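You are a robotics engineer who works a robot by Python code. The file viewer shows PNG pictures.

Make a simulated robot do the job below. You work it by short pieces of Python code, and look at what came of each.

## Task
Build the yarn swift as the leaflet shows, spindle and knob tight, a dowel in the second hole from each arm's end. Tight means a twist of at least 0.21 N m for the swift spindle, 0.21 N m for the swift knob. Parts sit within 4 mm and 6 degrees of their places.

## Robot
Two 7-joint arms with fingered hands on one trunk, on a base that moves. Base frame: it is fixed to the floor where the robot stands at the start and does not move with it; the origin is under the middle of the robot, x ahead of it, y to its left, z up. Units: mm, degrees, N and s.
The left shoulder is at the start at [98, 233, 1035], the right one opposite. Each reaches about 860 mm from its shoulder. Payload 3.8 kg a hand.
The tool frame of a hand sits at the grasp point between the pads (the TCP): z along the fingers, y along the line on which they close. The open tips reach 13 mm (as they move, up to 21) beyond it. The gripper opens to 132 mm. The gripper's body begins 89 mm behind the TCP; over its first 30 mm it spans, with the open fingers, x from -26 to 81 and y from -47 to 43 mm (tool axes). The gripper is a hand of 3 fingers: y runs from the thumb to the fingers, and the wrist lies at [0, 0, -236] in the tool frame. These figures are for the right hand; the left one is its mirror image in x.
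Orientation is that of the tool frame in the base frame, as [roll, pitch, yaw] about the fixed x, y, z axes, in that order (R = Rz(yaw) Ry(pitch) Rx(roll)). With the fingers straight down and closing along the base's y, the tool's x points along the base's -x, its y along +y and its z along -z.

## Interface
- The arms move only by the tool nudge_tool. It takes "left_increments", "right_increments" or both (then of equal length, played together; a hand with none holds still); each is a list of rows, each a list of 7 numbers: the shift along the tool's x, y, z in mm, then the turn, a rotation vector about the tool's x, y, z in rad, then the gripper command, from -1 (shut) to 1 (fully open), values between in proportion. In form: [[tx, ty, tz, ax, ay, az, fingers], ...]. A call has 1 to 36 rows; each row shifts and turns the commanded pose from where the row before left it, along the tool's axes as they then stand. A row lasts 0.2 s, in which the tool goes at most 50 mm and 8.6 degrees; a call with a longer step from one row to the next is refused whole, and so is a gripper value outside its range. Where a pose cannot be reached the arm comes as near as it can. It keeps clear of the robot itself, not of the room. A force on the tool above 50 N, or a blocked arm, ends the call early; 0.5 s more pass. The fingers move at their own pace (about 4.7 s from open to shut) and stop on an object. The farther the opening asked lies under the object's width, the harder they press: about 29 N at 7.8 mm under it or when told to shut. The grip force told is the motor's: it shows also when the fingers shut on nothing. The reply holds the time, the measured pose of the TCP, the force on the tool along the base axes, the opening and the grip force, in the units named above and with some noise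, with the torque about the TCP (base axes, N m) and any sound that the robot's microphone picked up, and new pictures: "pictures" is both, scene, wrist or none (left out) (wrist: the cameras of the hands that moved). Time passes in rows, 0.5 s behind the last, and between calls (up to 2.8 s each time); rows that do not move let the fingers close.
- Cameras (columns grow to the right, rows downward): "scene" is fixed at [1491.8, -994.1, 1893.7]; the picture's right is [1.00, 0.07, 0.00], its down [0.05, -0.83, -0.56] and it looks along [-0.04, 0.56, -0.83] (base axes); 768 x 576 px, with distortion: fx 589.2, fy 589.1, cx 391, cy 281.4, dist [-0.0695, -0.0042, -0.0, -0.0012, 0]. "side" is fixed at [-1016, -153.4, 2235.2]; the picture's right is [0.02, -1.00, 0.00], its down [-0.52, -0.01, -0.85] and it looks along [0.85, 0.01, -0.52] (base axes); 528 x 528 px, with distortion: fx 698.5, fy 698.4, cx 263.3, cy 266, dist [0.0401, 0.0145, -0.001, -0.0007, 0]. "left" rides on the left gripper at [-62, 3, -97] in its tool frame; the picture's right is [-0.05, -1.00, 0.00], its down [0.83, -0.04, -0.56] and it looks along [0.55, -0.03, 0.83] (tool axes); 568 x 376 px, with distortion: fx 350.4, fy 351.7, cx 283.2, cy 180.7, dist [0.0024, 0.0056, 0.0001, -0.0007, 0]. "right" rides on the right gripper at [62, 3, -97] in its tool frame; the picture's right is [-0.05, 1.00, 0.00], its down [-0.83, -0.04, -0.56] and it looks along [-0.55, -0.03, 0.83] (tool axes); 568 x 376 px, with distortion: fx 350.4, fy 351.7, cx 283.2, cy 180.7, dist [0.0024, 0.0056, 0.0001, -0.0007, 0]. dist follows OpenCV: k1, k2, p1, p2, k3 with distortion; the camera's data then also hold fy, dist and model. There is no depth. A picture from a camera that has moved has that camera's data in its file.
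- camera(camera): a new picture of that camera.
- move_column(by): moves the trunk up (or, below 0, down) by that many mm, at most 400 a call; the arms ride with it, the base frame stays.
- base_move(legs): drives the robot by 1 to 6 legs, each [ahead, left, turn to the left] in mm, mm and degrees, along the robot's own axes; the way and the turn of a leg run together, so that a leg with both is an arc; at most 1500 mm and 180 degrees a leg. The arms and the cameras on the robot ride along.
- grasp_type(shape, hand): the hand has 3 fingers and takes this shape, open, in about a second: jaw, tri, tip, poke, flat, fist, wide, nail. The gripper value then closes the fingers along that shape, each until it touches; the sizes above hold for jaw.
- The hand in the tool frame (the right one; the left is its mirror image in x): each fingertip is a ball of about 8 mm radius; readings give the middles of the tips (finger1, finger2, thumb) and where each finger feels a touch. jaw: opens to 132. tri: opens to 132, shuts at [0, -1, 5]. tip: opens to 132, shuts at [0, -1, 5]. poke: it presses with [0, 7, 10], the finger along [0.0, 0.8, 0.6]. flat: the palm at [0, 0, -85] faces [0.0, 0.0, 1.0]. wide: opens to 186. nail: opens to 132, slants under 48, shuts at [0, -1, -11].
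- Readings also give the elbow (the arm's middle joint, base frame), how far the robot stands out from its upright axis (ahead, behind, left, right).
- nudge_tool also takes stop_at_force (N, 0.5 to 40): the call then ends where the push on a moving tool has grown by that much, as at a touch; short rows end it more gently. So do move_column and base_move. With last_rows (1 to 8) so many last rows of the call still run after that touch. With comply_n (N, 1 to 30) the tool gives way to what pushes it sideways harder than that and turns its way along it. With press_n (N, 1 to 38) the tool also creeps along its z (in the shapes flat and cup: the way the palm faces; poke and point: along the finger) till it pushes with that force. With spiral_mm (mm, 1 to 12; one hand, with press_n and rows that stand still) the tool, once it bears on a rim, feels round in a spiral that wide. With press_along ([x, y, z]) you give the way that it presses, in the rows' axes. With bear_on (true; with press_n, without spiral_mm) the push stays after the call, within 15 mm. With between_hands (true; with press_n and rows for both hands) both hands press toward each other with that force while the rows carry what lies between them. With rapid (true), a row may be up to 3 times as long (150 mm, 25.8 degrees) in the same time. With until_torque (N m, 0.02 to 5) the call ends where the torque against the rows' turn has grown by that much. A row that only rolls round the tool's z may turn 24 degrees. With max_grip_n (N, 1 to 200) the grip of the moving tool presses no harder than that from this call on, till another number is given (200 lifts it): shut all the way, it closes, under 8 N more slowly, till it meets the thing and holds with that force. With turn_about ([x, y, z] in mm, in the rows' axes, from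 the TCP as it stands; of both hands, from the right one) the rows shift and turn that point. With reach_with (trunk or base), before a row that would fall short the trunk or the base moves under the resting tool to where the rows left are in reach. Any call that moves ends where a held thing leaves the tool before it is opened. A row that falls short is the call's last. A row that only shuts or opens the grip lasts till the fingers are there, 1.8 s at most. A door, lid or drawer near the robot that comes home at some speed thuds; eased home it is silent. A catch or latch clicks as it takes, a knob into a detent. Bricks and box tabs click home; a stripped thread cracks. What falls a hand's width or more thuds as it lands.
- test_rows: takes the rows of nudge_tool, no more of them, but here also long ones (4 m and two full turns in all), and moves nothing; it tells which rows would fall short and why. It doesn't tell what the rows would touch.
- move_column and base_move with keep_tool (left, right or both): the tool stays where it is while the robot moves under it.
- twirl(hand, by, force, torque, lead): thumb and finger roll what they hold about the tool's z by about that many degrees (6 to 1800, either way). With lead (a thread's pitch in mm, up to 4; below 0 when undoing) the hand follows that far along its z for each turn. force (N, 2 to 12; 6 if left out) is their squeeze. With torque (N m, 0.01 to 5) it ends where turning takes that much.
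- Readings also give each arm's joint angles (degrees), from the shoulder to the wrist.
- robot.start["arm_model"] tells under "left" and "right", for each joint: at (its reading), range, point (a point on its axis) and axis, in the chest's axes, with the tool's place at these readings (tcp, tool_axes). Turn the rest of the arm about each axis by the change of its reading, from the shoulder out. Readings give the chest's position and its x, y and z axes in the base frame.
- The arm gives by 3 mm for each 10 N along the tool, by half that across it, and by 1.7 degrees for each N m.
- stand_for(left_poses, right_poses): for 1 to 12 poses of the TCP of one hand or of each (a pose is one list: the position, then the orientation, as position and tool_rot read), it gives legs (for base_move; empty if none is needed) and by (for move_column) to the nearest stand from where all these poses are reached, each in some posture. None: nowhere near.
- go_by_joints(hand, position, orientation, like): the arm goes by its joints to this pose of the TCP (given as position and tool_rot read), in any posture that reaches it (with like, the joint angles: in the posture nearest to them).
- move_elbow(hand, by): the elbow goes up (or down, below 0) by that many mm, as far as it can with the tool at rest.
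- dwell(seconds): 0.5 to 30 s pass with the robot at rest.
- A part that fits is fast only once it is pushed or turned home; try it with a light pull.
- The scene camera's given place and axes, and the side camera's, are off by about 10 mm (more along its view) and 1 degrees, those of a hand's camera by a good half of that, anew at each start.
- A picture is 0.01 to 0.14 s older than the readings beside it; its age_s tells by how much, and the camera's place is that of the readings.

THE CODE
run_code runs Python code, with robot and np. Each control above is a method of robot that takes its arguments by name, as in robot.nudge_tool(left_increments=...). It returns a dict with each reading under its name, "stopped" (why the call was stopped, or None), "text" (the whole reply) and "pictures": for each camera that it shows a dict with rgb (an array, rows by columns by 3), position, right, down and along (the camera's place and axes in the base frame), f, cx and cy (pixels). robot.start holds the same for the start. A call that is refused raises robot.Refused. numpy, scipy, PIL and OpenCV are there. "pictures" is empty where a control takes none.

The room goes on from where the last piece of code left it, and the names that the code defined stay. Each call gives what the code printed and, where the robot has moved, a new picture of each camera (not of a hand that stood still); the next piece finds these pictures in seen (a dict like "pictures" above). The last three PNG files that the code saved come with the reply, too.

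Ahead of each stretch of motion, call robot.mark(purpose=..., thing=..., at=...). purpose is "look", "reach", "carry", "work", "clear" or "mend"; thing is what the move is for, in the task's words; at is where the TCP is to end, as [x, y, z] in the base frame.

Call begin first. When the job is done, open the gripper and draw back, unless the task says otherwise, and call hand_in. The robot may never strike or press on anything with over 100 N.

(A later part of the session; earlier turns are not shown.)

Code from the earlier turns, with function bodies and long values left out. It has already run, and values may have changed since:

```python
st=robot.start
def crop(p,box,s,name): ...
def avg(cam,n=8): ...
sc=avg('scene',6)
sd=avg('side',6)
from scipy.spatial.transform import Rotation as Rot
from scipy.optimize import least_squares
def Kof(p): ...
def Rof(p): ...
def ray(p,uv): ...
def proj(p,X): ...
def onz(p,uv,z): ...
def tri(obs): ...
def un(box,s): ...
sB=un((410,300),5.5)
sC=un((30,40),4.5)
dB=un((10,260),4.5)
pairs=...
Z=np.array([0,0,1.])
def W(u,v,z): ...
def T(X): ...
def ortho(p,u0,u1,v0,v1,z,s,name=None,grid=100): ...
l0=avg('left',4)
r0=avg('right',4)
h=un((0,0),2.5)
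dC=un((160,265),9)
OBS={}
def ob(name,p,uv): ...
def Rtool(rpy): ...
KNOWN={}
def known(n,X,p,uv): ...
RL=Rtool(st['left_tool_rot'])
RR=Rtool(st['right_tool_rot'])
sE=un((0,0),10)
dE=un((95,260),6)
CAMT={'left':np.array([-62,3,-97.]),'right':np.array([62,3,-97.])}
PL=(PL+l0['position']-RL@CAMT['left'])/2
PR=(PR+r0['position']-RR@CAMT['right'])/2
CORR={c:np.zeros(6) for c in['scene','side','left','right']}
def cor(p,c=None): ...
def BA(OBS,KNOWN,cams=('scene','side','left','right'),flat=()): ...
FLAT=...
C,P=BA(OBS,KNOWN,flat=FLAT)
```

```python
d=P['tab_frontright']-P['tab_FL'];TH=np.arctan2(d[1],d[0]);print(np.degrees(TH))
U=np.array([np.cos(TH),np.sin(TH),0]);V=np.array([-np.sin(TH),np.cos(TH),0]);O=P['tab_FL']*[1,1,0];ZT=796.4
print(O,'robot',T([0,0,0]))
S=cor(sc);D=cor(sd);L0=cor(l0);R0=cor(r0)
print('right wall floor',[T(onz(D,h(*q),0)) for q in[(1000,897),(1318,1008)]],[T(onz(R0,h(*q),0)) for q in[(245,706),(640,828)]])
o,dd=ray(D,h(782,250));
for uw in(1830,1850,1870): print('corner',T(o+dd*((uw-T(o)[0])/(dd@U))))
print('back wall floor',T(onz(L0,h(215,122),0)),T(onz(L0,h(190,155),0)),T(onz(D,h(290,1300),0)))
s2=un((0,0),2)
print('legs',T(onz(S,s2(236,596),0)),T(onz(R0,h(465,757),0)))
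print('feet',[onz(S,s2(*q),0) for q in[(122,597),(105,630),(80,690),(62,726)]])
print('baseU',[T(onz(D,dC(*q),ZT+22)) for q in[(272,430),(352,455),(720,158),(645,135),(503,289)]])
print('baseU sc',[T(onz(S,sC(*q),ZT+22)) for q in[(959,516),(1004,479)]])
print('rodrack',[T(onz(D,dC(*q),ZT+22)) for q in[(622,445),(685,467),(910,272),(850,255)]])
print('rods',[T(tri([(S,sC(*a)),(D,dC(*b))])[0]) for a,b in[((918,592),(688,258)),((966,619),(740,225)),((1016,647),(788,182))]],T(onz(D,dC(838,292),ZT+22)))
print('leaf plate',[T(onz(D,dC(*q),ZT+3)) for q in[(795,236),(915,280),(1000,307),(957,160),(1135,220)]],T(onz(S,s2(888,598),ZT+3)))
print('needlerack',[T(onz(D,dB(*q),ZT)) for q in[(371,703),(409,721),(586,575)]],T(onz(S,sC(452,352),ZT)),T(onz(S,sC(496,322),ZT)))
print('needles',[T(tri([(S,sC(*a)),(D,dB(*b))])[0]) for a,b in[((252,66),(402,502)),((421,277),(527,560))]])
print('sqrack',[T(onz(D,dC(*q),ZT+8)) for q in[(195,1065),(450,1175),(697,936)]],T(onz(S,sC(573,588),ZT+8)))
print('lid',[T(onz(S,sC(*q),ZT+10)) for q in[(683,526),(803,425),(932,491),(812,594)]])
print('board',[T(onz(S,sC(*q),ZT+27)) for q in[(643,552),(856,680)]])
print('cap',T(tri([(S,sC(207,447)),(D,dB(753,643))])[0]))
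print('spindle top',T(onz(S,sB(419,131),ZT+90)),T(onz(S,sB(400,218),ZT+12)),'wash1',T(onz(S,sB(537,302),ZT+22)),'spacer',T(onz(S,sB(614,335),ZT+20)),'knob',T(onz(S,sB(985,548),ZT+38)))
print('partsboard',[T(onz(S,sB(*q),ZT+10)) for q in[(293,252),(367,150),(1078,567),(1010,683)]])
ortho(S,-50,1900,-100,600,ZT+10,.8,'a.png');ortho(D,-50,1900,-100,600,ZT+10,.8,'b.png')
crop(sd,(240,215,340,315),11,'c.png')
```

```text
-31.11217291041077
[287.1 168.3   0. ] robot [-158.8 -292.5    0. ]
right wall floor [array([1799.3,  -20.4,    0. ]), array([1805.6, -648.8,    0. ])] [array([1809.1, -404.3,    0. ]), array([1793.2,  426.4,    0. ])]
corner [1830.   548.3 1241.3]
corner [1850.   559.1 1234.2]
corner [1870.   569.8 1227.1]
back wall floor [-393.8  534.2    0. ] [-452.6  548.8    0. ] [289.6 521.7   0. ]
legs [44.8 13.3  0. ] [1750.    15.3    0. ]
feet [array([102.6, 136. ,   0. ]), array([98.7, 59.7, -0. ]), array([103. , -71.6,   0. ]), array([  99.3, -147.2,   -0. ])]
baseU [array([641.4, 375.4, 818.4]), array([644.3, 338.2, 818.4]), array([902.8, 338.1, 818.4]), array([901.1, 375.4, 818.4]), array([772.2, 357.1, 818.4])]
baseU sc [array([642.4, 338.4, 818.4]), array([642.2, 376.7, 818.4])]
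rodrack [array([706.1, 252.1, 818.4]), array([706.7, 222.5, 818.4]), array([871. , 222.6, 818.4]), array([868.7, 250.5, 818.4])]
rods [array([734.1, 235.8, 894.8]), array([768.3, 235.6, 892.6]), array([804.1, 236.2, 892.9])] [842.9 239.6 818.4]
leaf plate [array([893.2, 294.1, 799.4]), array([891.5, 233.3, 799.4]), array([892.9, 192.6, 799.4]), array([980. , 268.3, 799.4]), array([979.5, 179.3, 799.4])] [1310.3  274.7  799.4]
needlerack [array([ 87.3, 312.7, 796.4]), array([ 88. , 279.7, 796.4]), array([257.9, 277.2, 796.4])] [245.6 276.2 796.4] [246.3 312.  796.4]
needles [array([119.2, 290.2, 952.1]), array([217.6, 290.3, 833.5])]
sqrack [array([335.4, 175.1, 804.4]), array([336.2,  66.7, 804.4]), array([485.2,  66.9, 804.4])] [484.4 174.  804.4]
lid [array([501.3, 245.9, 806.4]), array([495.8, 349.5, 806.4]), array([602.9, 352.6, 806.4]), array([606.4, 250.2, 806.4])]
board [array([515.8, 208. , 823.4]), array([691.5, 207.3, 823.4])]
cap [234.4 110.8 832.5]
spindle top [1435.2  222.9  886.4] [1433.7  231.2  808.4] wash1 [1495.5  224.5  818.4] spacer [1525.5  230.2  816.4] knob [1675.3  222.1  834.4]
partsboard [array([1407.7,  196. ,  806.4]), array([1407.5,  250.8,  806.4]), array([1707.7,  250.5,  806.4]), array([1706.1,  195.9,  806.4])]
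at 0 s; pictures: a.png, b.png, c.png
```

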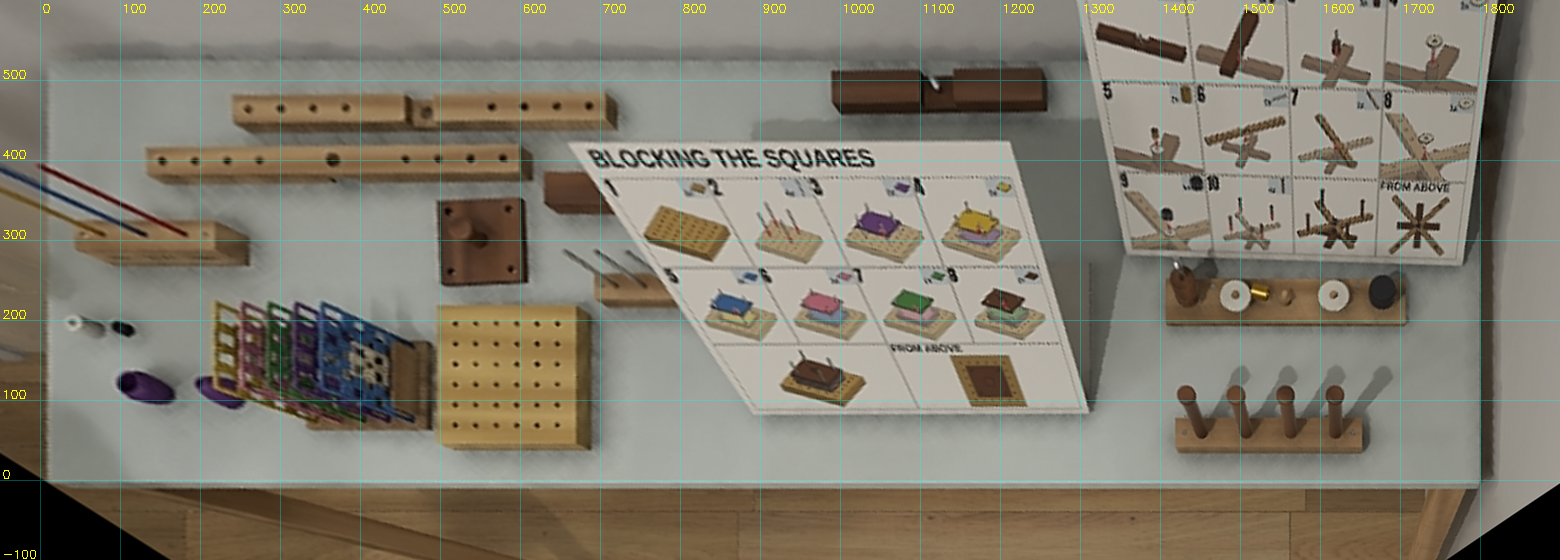

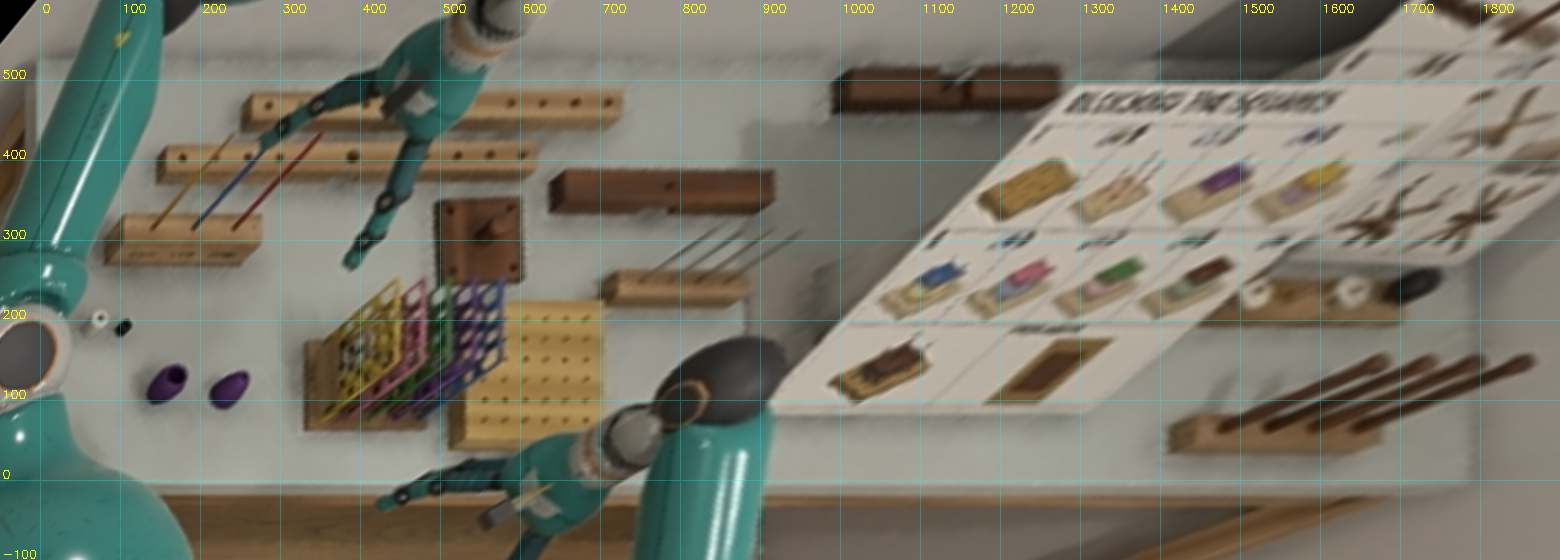

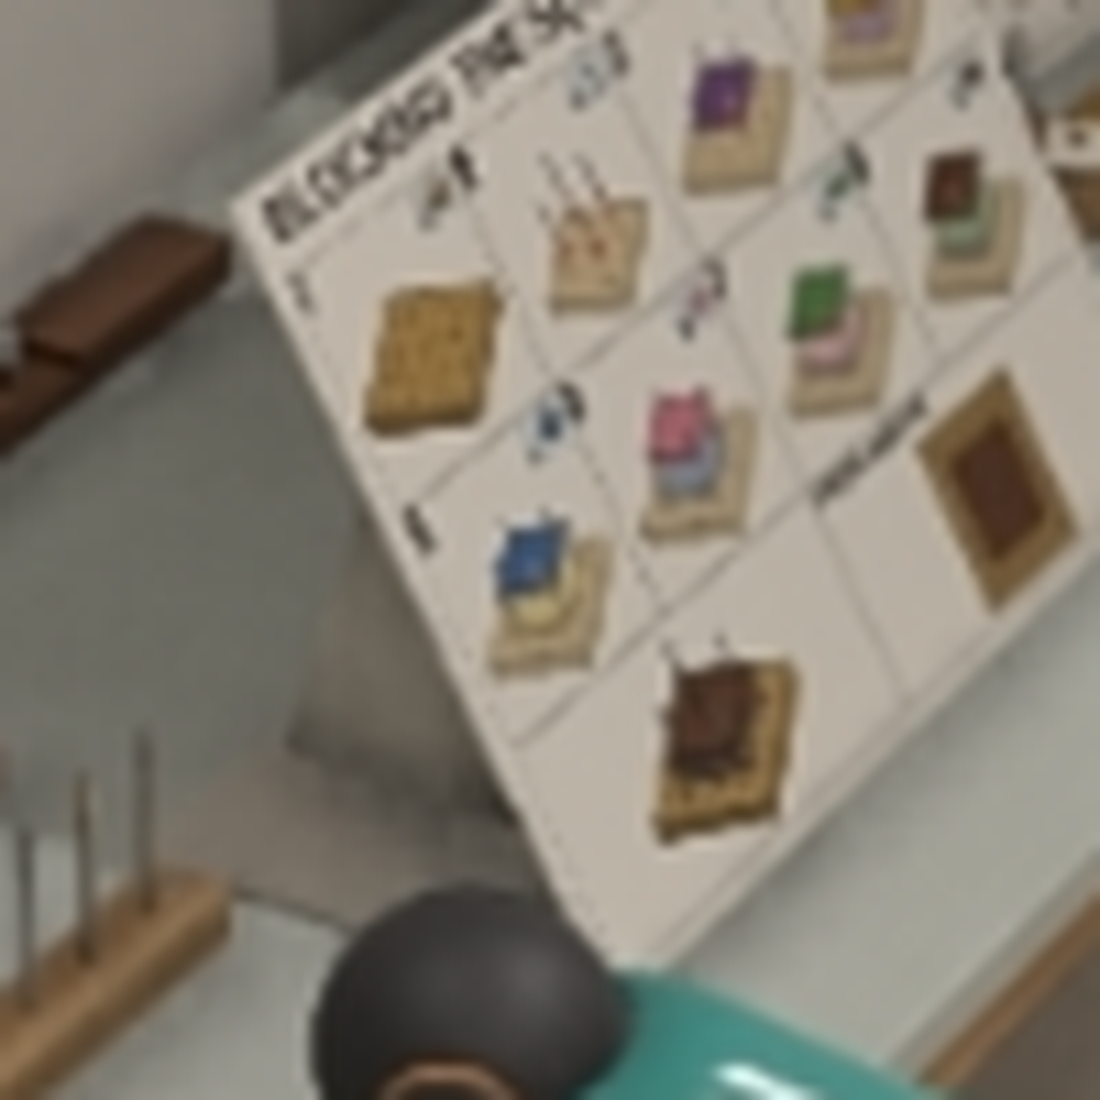

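```python
from scipy.ndimage import distance_transform_edt, map_coordinates
def field(rects,edge):
    g=np.ones((1000,2200),bool)  # v -300..700, u -300..1900
    for u0,u1,v0,v1 in rects: g[int(v0)+300:int(v1)+301,int(u0)+300:int(u1)+301]=0
    g[545+300:]=0;g[:,1820+300:]=0
    if edge: g[:300-edge]=0;g[:,:300-edge]=0
    return distance_transform_edt(g)-distance_transform_edt(~g)
low=[(87,250,277,313),(335,485,66,175),(497,605,247,352),(515,692,41,208),(706,871,222,252),(891,1311,85,292),(1358,1785,270,490),(131,167,93,129),(217,251,94,128),(55,75,180,200),(95,111,182,198),(1407,1708,196,251),(1420,1655,38,76)]
parts=[(148,608,377,409),(254,714,440,474)]
tall=[(115,222,288,294),(346,474,70,170),(732,842,234,238),(891,1311,110,195),(976,984,110,268),(1216,1224,110,268),(1358,1785,300,460),(1440,1630,45,68)]
def crosspts(L,w):
    s=np.linspace(-L/2,L/2,41);e=np.linspace(-w/2,w/2,3)
    a=np.array([(x,y) for x in s for y in e]);return np.vstack([a,a[:,::-1]])
cb=crosspts(260,38);ca=crosspts(460,32)
def search(FL,FT):
    out=[]
    uu,vv=np.meshgrid(np.arange(50,1750,5),np.arange(30,480,5));c=np.c_[uu.ravel(),vv.ravel()]
    for a in range(0,90,3):
        def ev(F,pts,a):
            r=np.radians(a);q=pts@np.array([[np.cos(r),np.sin(r)],[-np.sin(r),np.cos(r)]])
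            X=np.rint(c[:,None,:]+q[None]+300).astype(int);return F[np.clip(X[...,1],0,999),np.clip(X[...,0],0,2199)].min(1)
        b=ev(FL,cb,a);t=ev(FT,ca,a+45)
        out.append(np.c_[c,np.full(len(c),a),b,t,np.minimum(b,t)])
    out=np.vstack(out);out=out[np.argsort(-out[:,5])];keep=[]
    for o in out[:20000]:
        if all(np.hypot(*(o[:2]-k[:2]))>70 for k in keep): keep.append(o)
        if len(keep)>7: break
    return np.array(keep),out
FT=field(tall,0)
k1,o1=search(field(low+parts,15),FT);print('arms where they lie\n',k1)
k2,o2=search(field(low,15),FT);print('arms gone\n',k2)
```

```text
arms where they lie
 [[ 90.  110.   45.   -1.    9.   -1. ]
 [720.  330.   69.   -4.   -3.   -4. ]
 [195.  150.    0.   -4.   25.2  -4. ]
 [330.  275.   45.   -6.   -4.   -6. ]
 [780.   95.   36.   -8.   -1.   -8. ]
 [875.  375.    0.   -8.   -5.   -8. ]
 [775.  375.    0.   -8.   -5.   -8. ]
 [680.  265.   21.   -8.   -7.   -8. ]]
arms gone
 [[345.  350.    0.   18.   19.8  18. ]
 [310.  285.   45.    5.    3.    3. ]
 [270.  345.    3.    3.    1.    1. ]
 [ 90.  110.   45.   -1.    9.   -1. ]
 [445.  370.    0.   -2.    1.   -2. ]
 [625.  370.    0.   -2.   -2.   -2. ]
 [695.  365.   87.   -3.   -3.   -3. ]
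 [185.  150.    0.   -4.   31.9  -4. ]]
at 0 s; pictures: none, as the robot has not moved
```

```python
def Rdown(ydir_deg):
    "tool down, tool y along table angle"
    a=np.radians(ydir_deg);y=np.cos(a)*U+np.sin(a)*V;z=-Z;return np.c_[np.cross(y,z),y,z]
def rpy(R): return Rot.from_matrix(R).as_euler('xyz',degrees=True)
def pose(X,R): return [float(x) for x in list(X)+list(rpy(R))]
r=robot.test_rows(left_increments=[[-100,0,0,0,0,0,1],[-100,0,100,0,0,0,1],[-200,0,0,0,0,0,1]]);print(r)
print(robot.stand_for(left_poses=[pose(W(378,393,810),Rdown(-90)),pose(W(484,457,810),Rdown(-90)),pose(W(650,440,810),Rdown(-90))]))
print(robot.stand_for(left_poses=[pose(W(1070,484,810),Rdown(-90))]))
print(robot.stand_for(left_poses=[pose(W(225,470,1000),Rdown(-90))],right_poses=[pose(W(465,470,1000),Rdown(90))]))
print([m for m in dir(robot) if not m.startswith('_')])
```

```text
{'stopped': None, 'text': 'left hand would fall short: row 3 (row 3: the arm is stretched; short by 160.0 mm and 0.0 degrees; no clear posture reaches the last pose from here; it does with the base 300.0 mm ahead and 0.0 to the left; with reach_with the robot looks for a place from which the rows are in reach)\nleft fingertips at the last pose, as now bent (base frame): [[870.0, 291.0, 953.0], [846.0, 291.0, 953.0], [858.0, 142.0, 954.0]]', 'left hand would fall short': 'row 3 (row 3: the arm is stretched; short by 160.0 mm and 0.0 degrees; no clear posture reaches the last pose from here; it does with the base 300.0 mm ahead and 0.0 to the left; with reach_with the robot looks for a place from which the rows are in reach)', 'left fingertips at the last pose, as now bent (base frame)': [[870.0, 291.0, 953.0], [846.0, 291.0, 953.0], [858.0, 142.0, 954.0]], 'pictures': {}}
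{'stopped': None, 'text': 'legs: [[525.0, -225.0, 0.0]]\nby: 0.0', 'legs': [[525.0, -225.0, 0.0]], 'by': 0.0, 'pictures': {}}
{'stopped': None, 'text': 'legs: [[975.0, -450.0, 0.0]]\nby: 0.0', 'legs': [[975.0, -450.0, 0.0]], 'by': 0.0, 'pictures': {}}
{'stopped': None, 'text': 'legs: [[675.0, -150.0, 0.0], [0.0, 0.0, 60.0]]\nby: 100.0', 'legs': [[675.0, -150.0, 0.0], [0.0, 0.0, 60.0]], 'by': 100.0, 'pictures': {}}
['Refused', 'start']
at 0 s; pictures: scene, side
```

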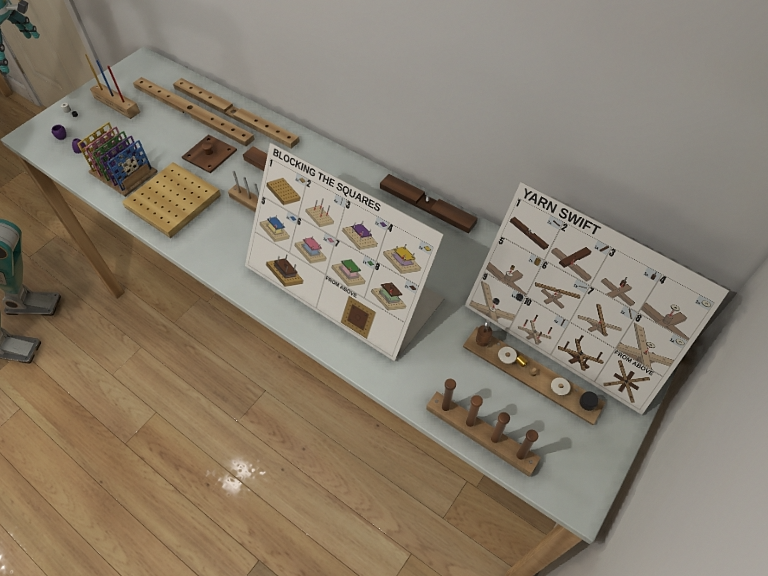

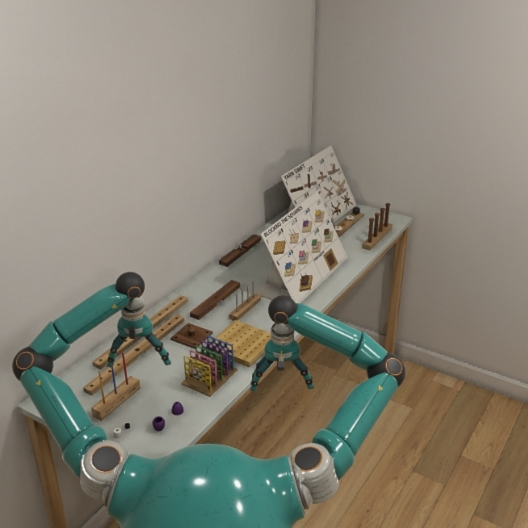

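```python
AM=st['arm_model']
def fk(hand,q):
    m=AM[hand];R=np.eye(3);t=np.zeros(3);pts=[];axs=[]
    for i in range(7):
        a=np.array(m['axis'][i]);p=np.array(m['point'][i]);pts.append(R@p+t);axs.append(R@a)
        Ri=Rot.from_rotvec(a/np.linalg.norm(a)*np.radians(q[i]-m['at'][i])).as_matrix()
        t=R@(p-Ri@p)+t;R=R@Ri
    return R@np.array(m['tcp'])+t,R@np.array(m['tool_axes']).T,np.array(pts),np.array(axs)
def chest(r): return np.array(r['chest position']),np.array(r['chest axes']).T
def ik(hand,X,R,q0,ch,it=60):
    cp,cR=ch;Xc=cR.T@(X-cp);Rc=cR.T@R;q=np.array(q0,float);lim=np.array(AM[hand]['range'])
    for k in range(it):
        p,Rr,pts,axs=fk(hand,q)
        e=np.r_[Xc-p,200*Rot.from_matrix(Rc@Rr.T).as_rotvec()]
        if np.linalg.norm(e)<.3: break
        J=np.vstack([np.cross(axs,p-pts).T,200*axs.T]);n=np.linalg.norm(e);e2=e*min(1,40/n)
        for _ in range(2):
            dq=np.degrees(J.T@np.linalg.solve(J@J.T+100*np.eye(6),e2))
            sat=((q>=lim[:,1])&(dq>0))|((q<=lim[:,0])&(dq<0))
            if not sat.any(): break
            J[:,sat]=0
        q=np.clip(q+dq,lim[:,0],lim[:,1])
    return q,np.linalg.norm(e),pts@cR.T+cp
for hd in('left','right'):
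    p,R,pts,ax=fk(hd,st[hd+'_joint angles']);cp,cR=chest(st);print(cR@p+cp,rpy(cR@R),'\n',pts@cR.T+cp, np.linalg.norm(pts[3]-pts[1]),np.linalg.norm(pts[5]-pts[3]))
    for j4 in(2,10,20,40,60): q=list(st[hd+'_joint angles']);q[3]=j4;pts=fk(hd,q)[2];print(j4,np.linalg.norm(pts[5]-pts[1]),end='; ')
def chest_at(u,v,phi,ahead=52,z=1024,pitch=31):
    a=TH+np.radians(phi);Rz=Rot.from_euler('z',a).as_matrix()
    return W(u,v,z)+Rz@[ahead,0,0],Rz@Rot.from_euler('y',pitch,degrees=True).as_matrix()
print()
for uv in[(1122,835),(1000,660),(1030,400),(1030,490),(1020,640)]:
    o,d=ray(L0,h(*uv))
    for y in(0,-100): print(uv,o+d*(y-o[1])/d[1],end=' ')
    print()
```

```text
[ 458.4  216.6 1057.5] [ 179.9   -0.  -180. ] 
 [[  68.9  173.2 1013.8]
 [  98.4  231.9 1034.9]
 [ 159.   300.4 1066.7]
 [ 315.7  439.5 1155.4]
 [ 375.6  379.7 1208. ]
 [ 458.6  216.3 1293.9]
 [ 458.6  216.4 1238.9]] 323.7408095581273 299.07390323563664
2 620.9287475070561; 10 622.7943650305767; 20 620.8665989345525; 40 602.9089414424309; 60 566.6652440457257; [ 407.8 -165.7 1023.8] [-180.   -0. -180.] 
 [[  68.9 -174.6 1013.8]
 [  99.1 -234.2 1031.4]
 [ 169.3 -296.9 1053.2]
 [ 346.4 -423.  1120.8]
 [ 383.1 -347.1 1174.1]
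 [ 407.9 -165.6 1260.1]
 [ 407.9 -165.6 1205.1]] 323.71346925387314 299.07686045485013
2 620.9041680794484; 10 622.7699385691018; 20 620.8425146948942; 40 602.886032527189; 60 566.6441265739464; 
(1122, 835) [136.2   0.  903.1] (1122, 835) [ -36.9 -100.   788. ] 
(1000, 660) [ 79.9   0.  736. ] (1000, 660) [-118.7 -100.   545.5] 
(1030, 400) [246.3   0.  669.1] (1030, 400) [ 122.8 -100.   448.4] 
(1030, 490) [201.1   0.  705.4] (1030, 490) [  57.2 -100.   501. ] 
(1020, 640) [116.   -0.  752.7] (1020, 640) [ -66.3 -100.   569.7]
at 0 s; pictures: none, as the robot has not moved
```

```python
from scipy.spatial.transform import Slerp
LAST=st; PICS=[]; GR={'left':1.,'right':1.}
def gw(w): return float(np.clip(w/66.-1,-1,1))
def keep(r):
    global LAST
    if 'left_position' in r: LAST=r
    for c,p in r.get('pictures',{}).items(): p['cam']=c
    return r
CAMR={'left':Rof(dict(right=l0['right']@RL,down=l0['down']@RL,along=l0['along']@RL)),'right':None}
CAMR['right']=np.array([[-1],[1],[1]])*CAMR['left']*np.array([-1,1,1])
def snap(cam,n=3):
    p=avg(cam,n);p['cam']=cam;p['r']=LAST;PICS.append(p);return p
def toolpose(p):
    R=Rof(p).T@CAMR[p['cam']];return np.array(p['position'])-R@CAMT[p['cam']],R
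def now(hand):
    p=robot.camera(camera=hand)['pictures'][hand];p['cam']=hand;return toolpose(p)
def tang(v): return np.degrees(np.arctan2(v@V,v@U))
def show(r,hands=('left','right')):
    print('t',r.get('t'),'stopped:',r['stopped'])
    for hd in hands:
        if hd+'_position' not in r: continue
        R=Rtool(r[hd+'_tool_rot']);F=np.array(r[hd+'_wrist_force']);Q=np.array(r[hd+'_torque'])
        print(' ',hd,'T',T(r[hd+'_position']),'cam',T(now(hd)[0]),'ydir %.1f tilt %.1f'%(tang(R[:,1]),np.degrees(np.arccos(min(1,-R[2,2])))),'F',np.array([F@U,F@V,F[2]]),'Q',np.round([Q@U,Q@V,Q[2]],2).tolist(),'w',r[hd+'_width'],'gf',r[hd+'_grip_force'],'\n     q',r[hd+'_joint angles'],'elbow',T(r[hd+'_elbow']),'tips',r[hd+'_fingertips'])
    b=r['robot x, y, heading'];print('  base',T([b[0],b[1],0])[:2],'phi %.1f'%(b[2]-np.degrees(TH)),'chest',T(r['chest position']),r['trunk travel left (down, up)'])
    ex={k:v for k,v in r.items() if k not in st}
    if ex: print('  ',ex)
def mark(purpose,thing,X): robot.mark(purpose=purpose,thing=thing,at=[float(round(x,1)) for x in X])
def basepose(r=None):
    b=(r or LAST)['robot x, y, heading'];return np.array([b[0],b[1],0.]),b[2]
def legto(u,v,phi,frm=None):
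    X,hd=frm or basepose();d=W(u,v,0)-X;a=np.radians(hd);turn=(phi+np.degrees(TH)-hd+180)%360-180
    loc=np.array([d[0]*np.cos(a)+d[1]*np.sin(a),-d[0]*np.sin(a)+d[1]*np.cos(a)]);t=np.radians(turn)
    if abs(t)>1e-3:
        M=np.array([[np.sin(t),-(1-np.cos(t))],[1-np.cos(t),np.sin(t)]])/t;loc=np.linalg.solve(M,loc)
    return [float(loc[0]),float(loc[1]),float(turn)]
mark('reach','lower swift arm',W(526,457,ZT+17))
r=keep(robot.move_column(by=80));show(r);print(r['chest position'],r['chest axes'],r['stands out'])
r=keep(robot.base_move(legs=[legto(516,-220,31.1)]));show(r)
```

```text
t 1.6 stopped: None
  left T [ 121.5  130.3 1135.9] cam [ 122.   130.9 1136.3] ydir 121.1 tilt 0.1 F [-0.1  0.  -0.6] Q [-0.02, -0.02, 0.01] w 132.1 gf 0.1 
     q [123.9, 72.1, -59.2, 96.4, -66.1, 115.2, -29.7] elbow [-123.8  236.7 1234.2] tips [[-12.1, 74.4, 4.2], [12.4, 74.0, 4.8], [0.5, -74.9, 3.1]]
  right T [ 276.  -221.8 1102.4] cam [ 275.9 -222.2 1102.6] ydir 120.9 tilt 0.1 F [0.8 0.1 0.6] Q [0.02, 0.01, 0.02] w 131.8 gf 0.2 
     q [115.4, 66.2, -47.6, 110.1, 115.3, -114.9, -11.2] elbow [ 342.  -485.3 1200.4] tips [[11.6, 74.3, 5.5], [-12.5, 74.3, 4.3], [0.0, -74.6, 3.6]]
  base [-160.5 -291.5] phi 31.2 chest [-131.5 -275.2 1106. ] [-404.0, 78.0]
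[32.3, 0.7, 1106.0] [[0.9189, 0.0, -0.3946], [0.0, 1.0, 0.0], [0.3946, 0.0, 0.9189]] [546.0, 280.0, 506.0, 491.0]
t 5.6 stopped: None
  left T [ 788.9  193.8 1136.7] cam [ 789.2  194.2 1138.2] ydir 121.0 tilt 0.1 F [-0.5  0.4  0.1] Q [0.04, -0.02, -0.04] w 132.1 gf 0.1 
     q [124.1, 72.1, -59.2, 96.4, -66.1, 115.2, -29.6] elbow [ 542.9  297.1 1234.2] tips [[-12.1, 74.4, 4.2], [12.4, 74.0, 4.8], [0.5, -74.9, 3.1]]
  right T [ 942.8 -161.  1104.5] cam [ 940.8 -158.9 1104.4] ydir 120.9 tilt 0.0 F [-0.1  0.4 -1.2] Q [-0.03, 0.02, -0.03] w 131.8 gf 0.1 
     q [115.6, 66.2, -47.5, 110.1, 115.4, -115.0, -11.2] elbow [1007.6 -419.3 1203.4] tips [[11.6, 74.3, 5.5], [-12.5, 74.3, 4.3], [0.0, -74.6, 3.6]]
  base [ 504.8 -231.2] phi 31.0 chest [ 534.5 -213.2 1106. ] [-404.0, 77.0]
at 6 s; pictures: scene, right, left, side
```

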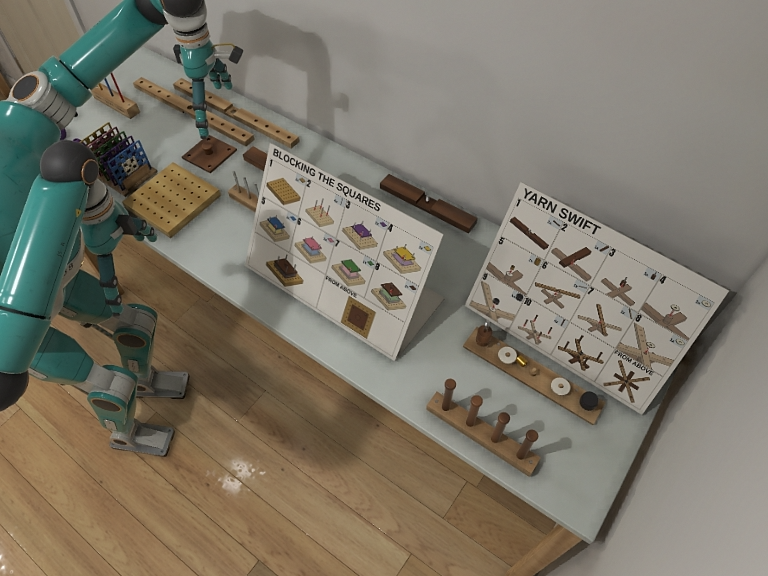

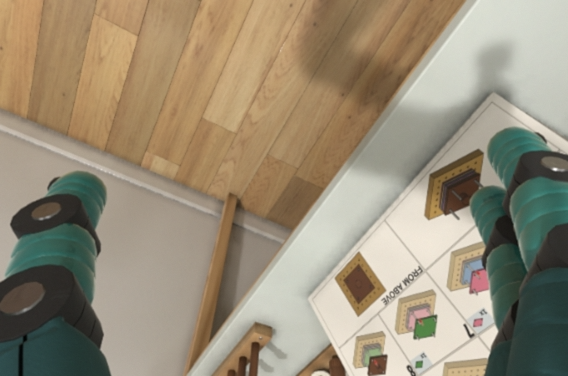

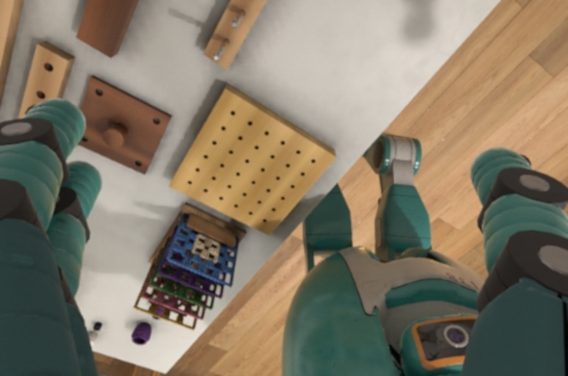

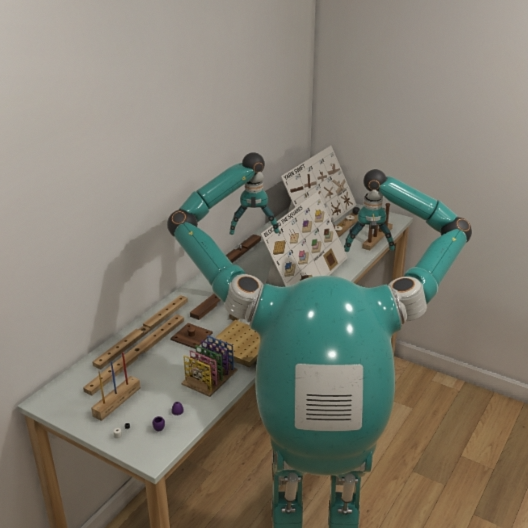

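```python
l1=snap('left');r1=snap('right');s1=snap('scene');d1=snap('side')
def dense(start,wps,blend=40):
    Ps=[np.array(start[0],float)]+[np.array(w[0],float) for w in wps];Rs=[start[1]]
    for w in wps: Rs.append(Rs[-1] if w[1] is None else w[1])
    n=len(Ps)-1;sl=Slerp(np.arange(n+1),Rot.from_matrix(np.array(Rs)))
    ts=np.linspace(0,n,200*n+1);lin=lambda t:np.array([np.interp(t,np.arange(n+1),np.array(Ps)[:,k]) for k in range(3)]).T
    X=lin(ts);L=[max(np.linalg.norm(Ps[i+1]-Ps[i]),1e-6) for i in range(n)]
    for i in range(1,n):
        bl=wps[i-1][2] if len(wps[i-1])>2 else blend
        if bl<=0: continue
        a=min(.5,bl/L[i-1]);b=min(.5,bl/L[i]);m=(ts>=i-a)&(ts<=i+b);s=np.interp(ts[m],[i-a,i,i+b],[0,.5,1])[:,None]
        X[m]=(1-s)**2*lin(i-a)+2*s*(1-s)*Ps[i]+s**2*lin(i+b)
    return ts,X,sl
def sample(start,wps,v=42,w=8,blend=40,n=None,nmin=1):
    ts,X,sl=dense(start,wps,blend);R=sl(ts)
    rv=np.degrees((R[:-1].inv()*R[1:]).as_rotvec())
    c=np.maximum(np.linalg.norm(np.diff(X,axis=0),axis=1)/v,np.linalg.norm(rv,axis=1)/w)+1e-9
    c=np.r_[0,np.cumsum(c)]
    prof=lambda n:np.minimum(1,np.minimum(np.arange(n)+1,n-np.arange(n))/2.6)
    if n is None:
        n=nmin
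        while prof(n).sum()<c[-1]: n+=1
    s=np.cumsum(prof(n));s=s/s[-1]*c[-1];t=np.clip(np.interp(s,c,ts),0,ts[-1])
    return [(np.array([np.interp(a,ts,X[:,k]) for k in range(3)]),sl(a).as_matrix()) for a in t]
def torows(start,ps,g):
    rows=[];X,R=start;g=np.broadcast_to(g,len(ps))
    for (X2,R2),gg in zip(ps,g):
        rows.append([float(x) for x in np.r_[R.T@(X2-X),Rot.from_matrix(R.T@R2).as_rotvec(),gg]]);X,R=X2,R2
    return rows
def sim(hand,ps,every=3):
    q=LAST[hand+'_joint angles']
    for i,(X,R) in enumerate(ps):
        q,e,pts=ik(hand,X,R,q,chest(LAST))
        if i%every==0 or i==len(ps)-1: print(i,T(X),'err %.1f'%e,'q',q.round(0),'elbow',T(pts[3]))
def go(hand,wps,width=None,v=42,w=8,blend=40,nmin=1,dry=False,hold=0,quiet=False,start=None,**kw):
    start=start or now(hand);ps=sample(start,wps,v,w,blend,nmin=nmin);ps+= [ps[-1]]*hold
    g=GR[hand] if width is None else gw(width)
    rows=torows(start,ps,g)
    if dry:
        sim(hand,ps);print(len(rows),robot.test_rows(**{hand+'_increments':rows if len(rows)<=36 else torows(start,ps[(len(ps)-1)%2::2],g)})['text']);return
    GR[hand]=g
    for i in range(0,len(rows),36):
        r=keep(robot.nudge_tool(**{hand+'_increments':rows[i:i+36]},**kw))
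        if r['stopped']: break
    if not quiet: show(r,[hand])
    return r
wp=[(W(560,420,1000),None,90),(W(526,455,ZT+90),Rdown(90))]
wp[0]=(wp[0][0],Rdown(95),90)
go('left',wp,width=48,dry=True)
```

```text
0 [ 778.8  204.5 1131.9] err 0.0 q [123.  74. -59.  98. -66. 115. -32.] elbow [ 532.   303.9 1231.6]
3 [ 704.   278.2 1086.8] err 0.0 q [112.  93. -57. 106. -67. 110. -54.] elbow [ 430.5  320.7 1209.3]
6 [ 622.9  358.  1037.9] err 0.0 q [100. 110. -61. 107. -69. 100. -84.] elbow [ 336.7  298.  1211. ]
9 [552.3 428.  966.8] err 0.0 q [  92.  120.  -72.  102.  -70.   85. -112.] elbow [ 296.1  274.7 1219. ]
12 [526.  455.  886.4] err 0.0 q [  86.  118.  -83.   99.  -71.   71. -122.] elbow [ 300.8  280.  1212.6]
13 every row is in reach
left fingertips at the last pose, as now bent (base frame): [[1020.0, 343.0, 879.0], [1000.0, 355.0, 879.0], [933.0, 221.0, 881.0]]
at 6 s; pictures: scene, side
```

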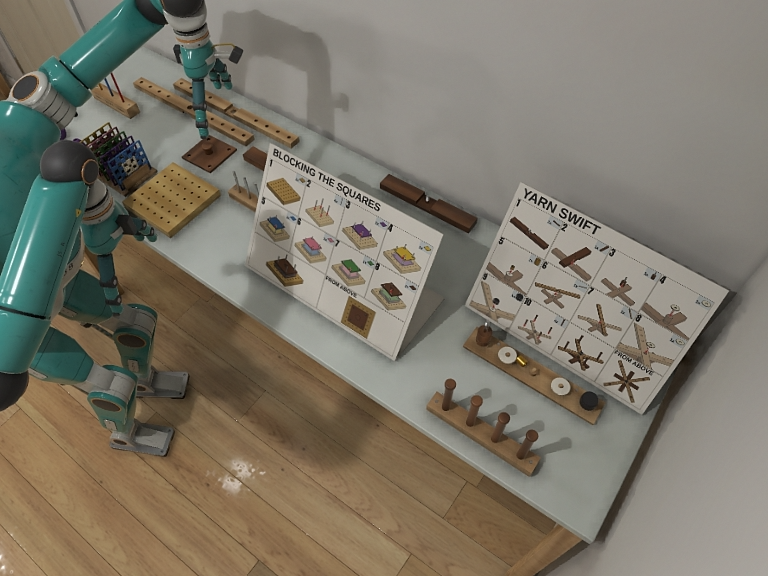

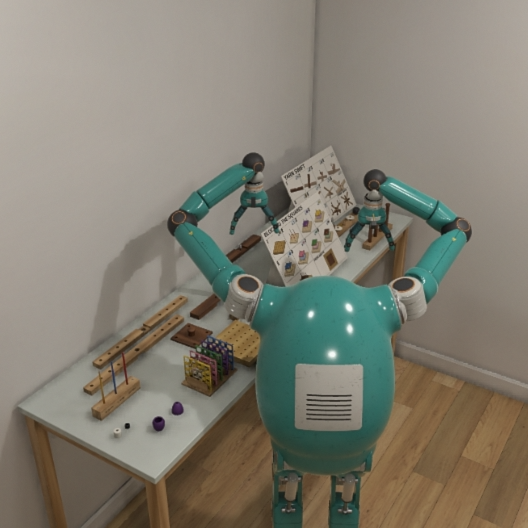

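```python
r=go('left',wp,width=48,v=36)
l2=snap('left');s2_=snap('scene');d2=snap('side')
crop(l2,(0,0,568,376),2.5,'a.png');crop(l1,(0,0,568,376),2.5,'b.png');crop(d2,(100,190,230,350),7,'c.png')
```

```text
t 9.0 stopped: None
  left T [524.  454.5 884.4] cam [526.1 454.8 885.8] ydir 90.0 tilt 0.3 F [ 0.2 -0.9  0.3] Q [0.03, 0.02, 0.01] w 46.9 gf 0.1 
     q [93.6, 118.3, -89.3, 99.0, -72.2, 71.6, -121.8] elbow [ 296.6  281.4 1206.4] tips [[-12.3, 32.1, 5.1], [11.8, 32.4, 4.8], [0.1, -32.8, 3.8]]
  base [ 504.9 -231.3] phi 31.0 chest [ 534.3 -213.1 1105.7] [-404.0, 77.0]
   {"left joints allow a turn about the tool's z of": [50.0, -290.0]}
at 9 s; pictures: scene, left, side, a.png, b.png, c.png
```

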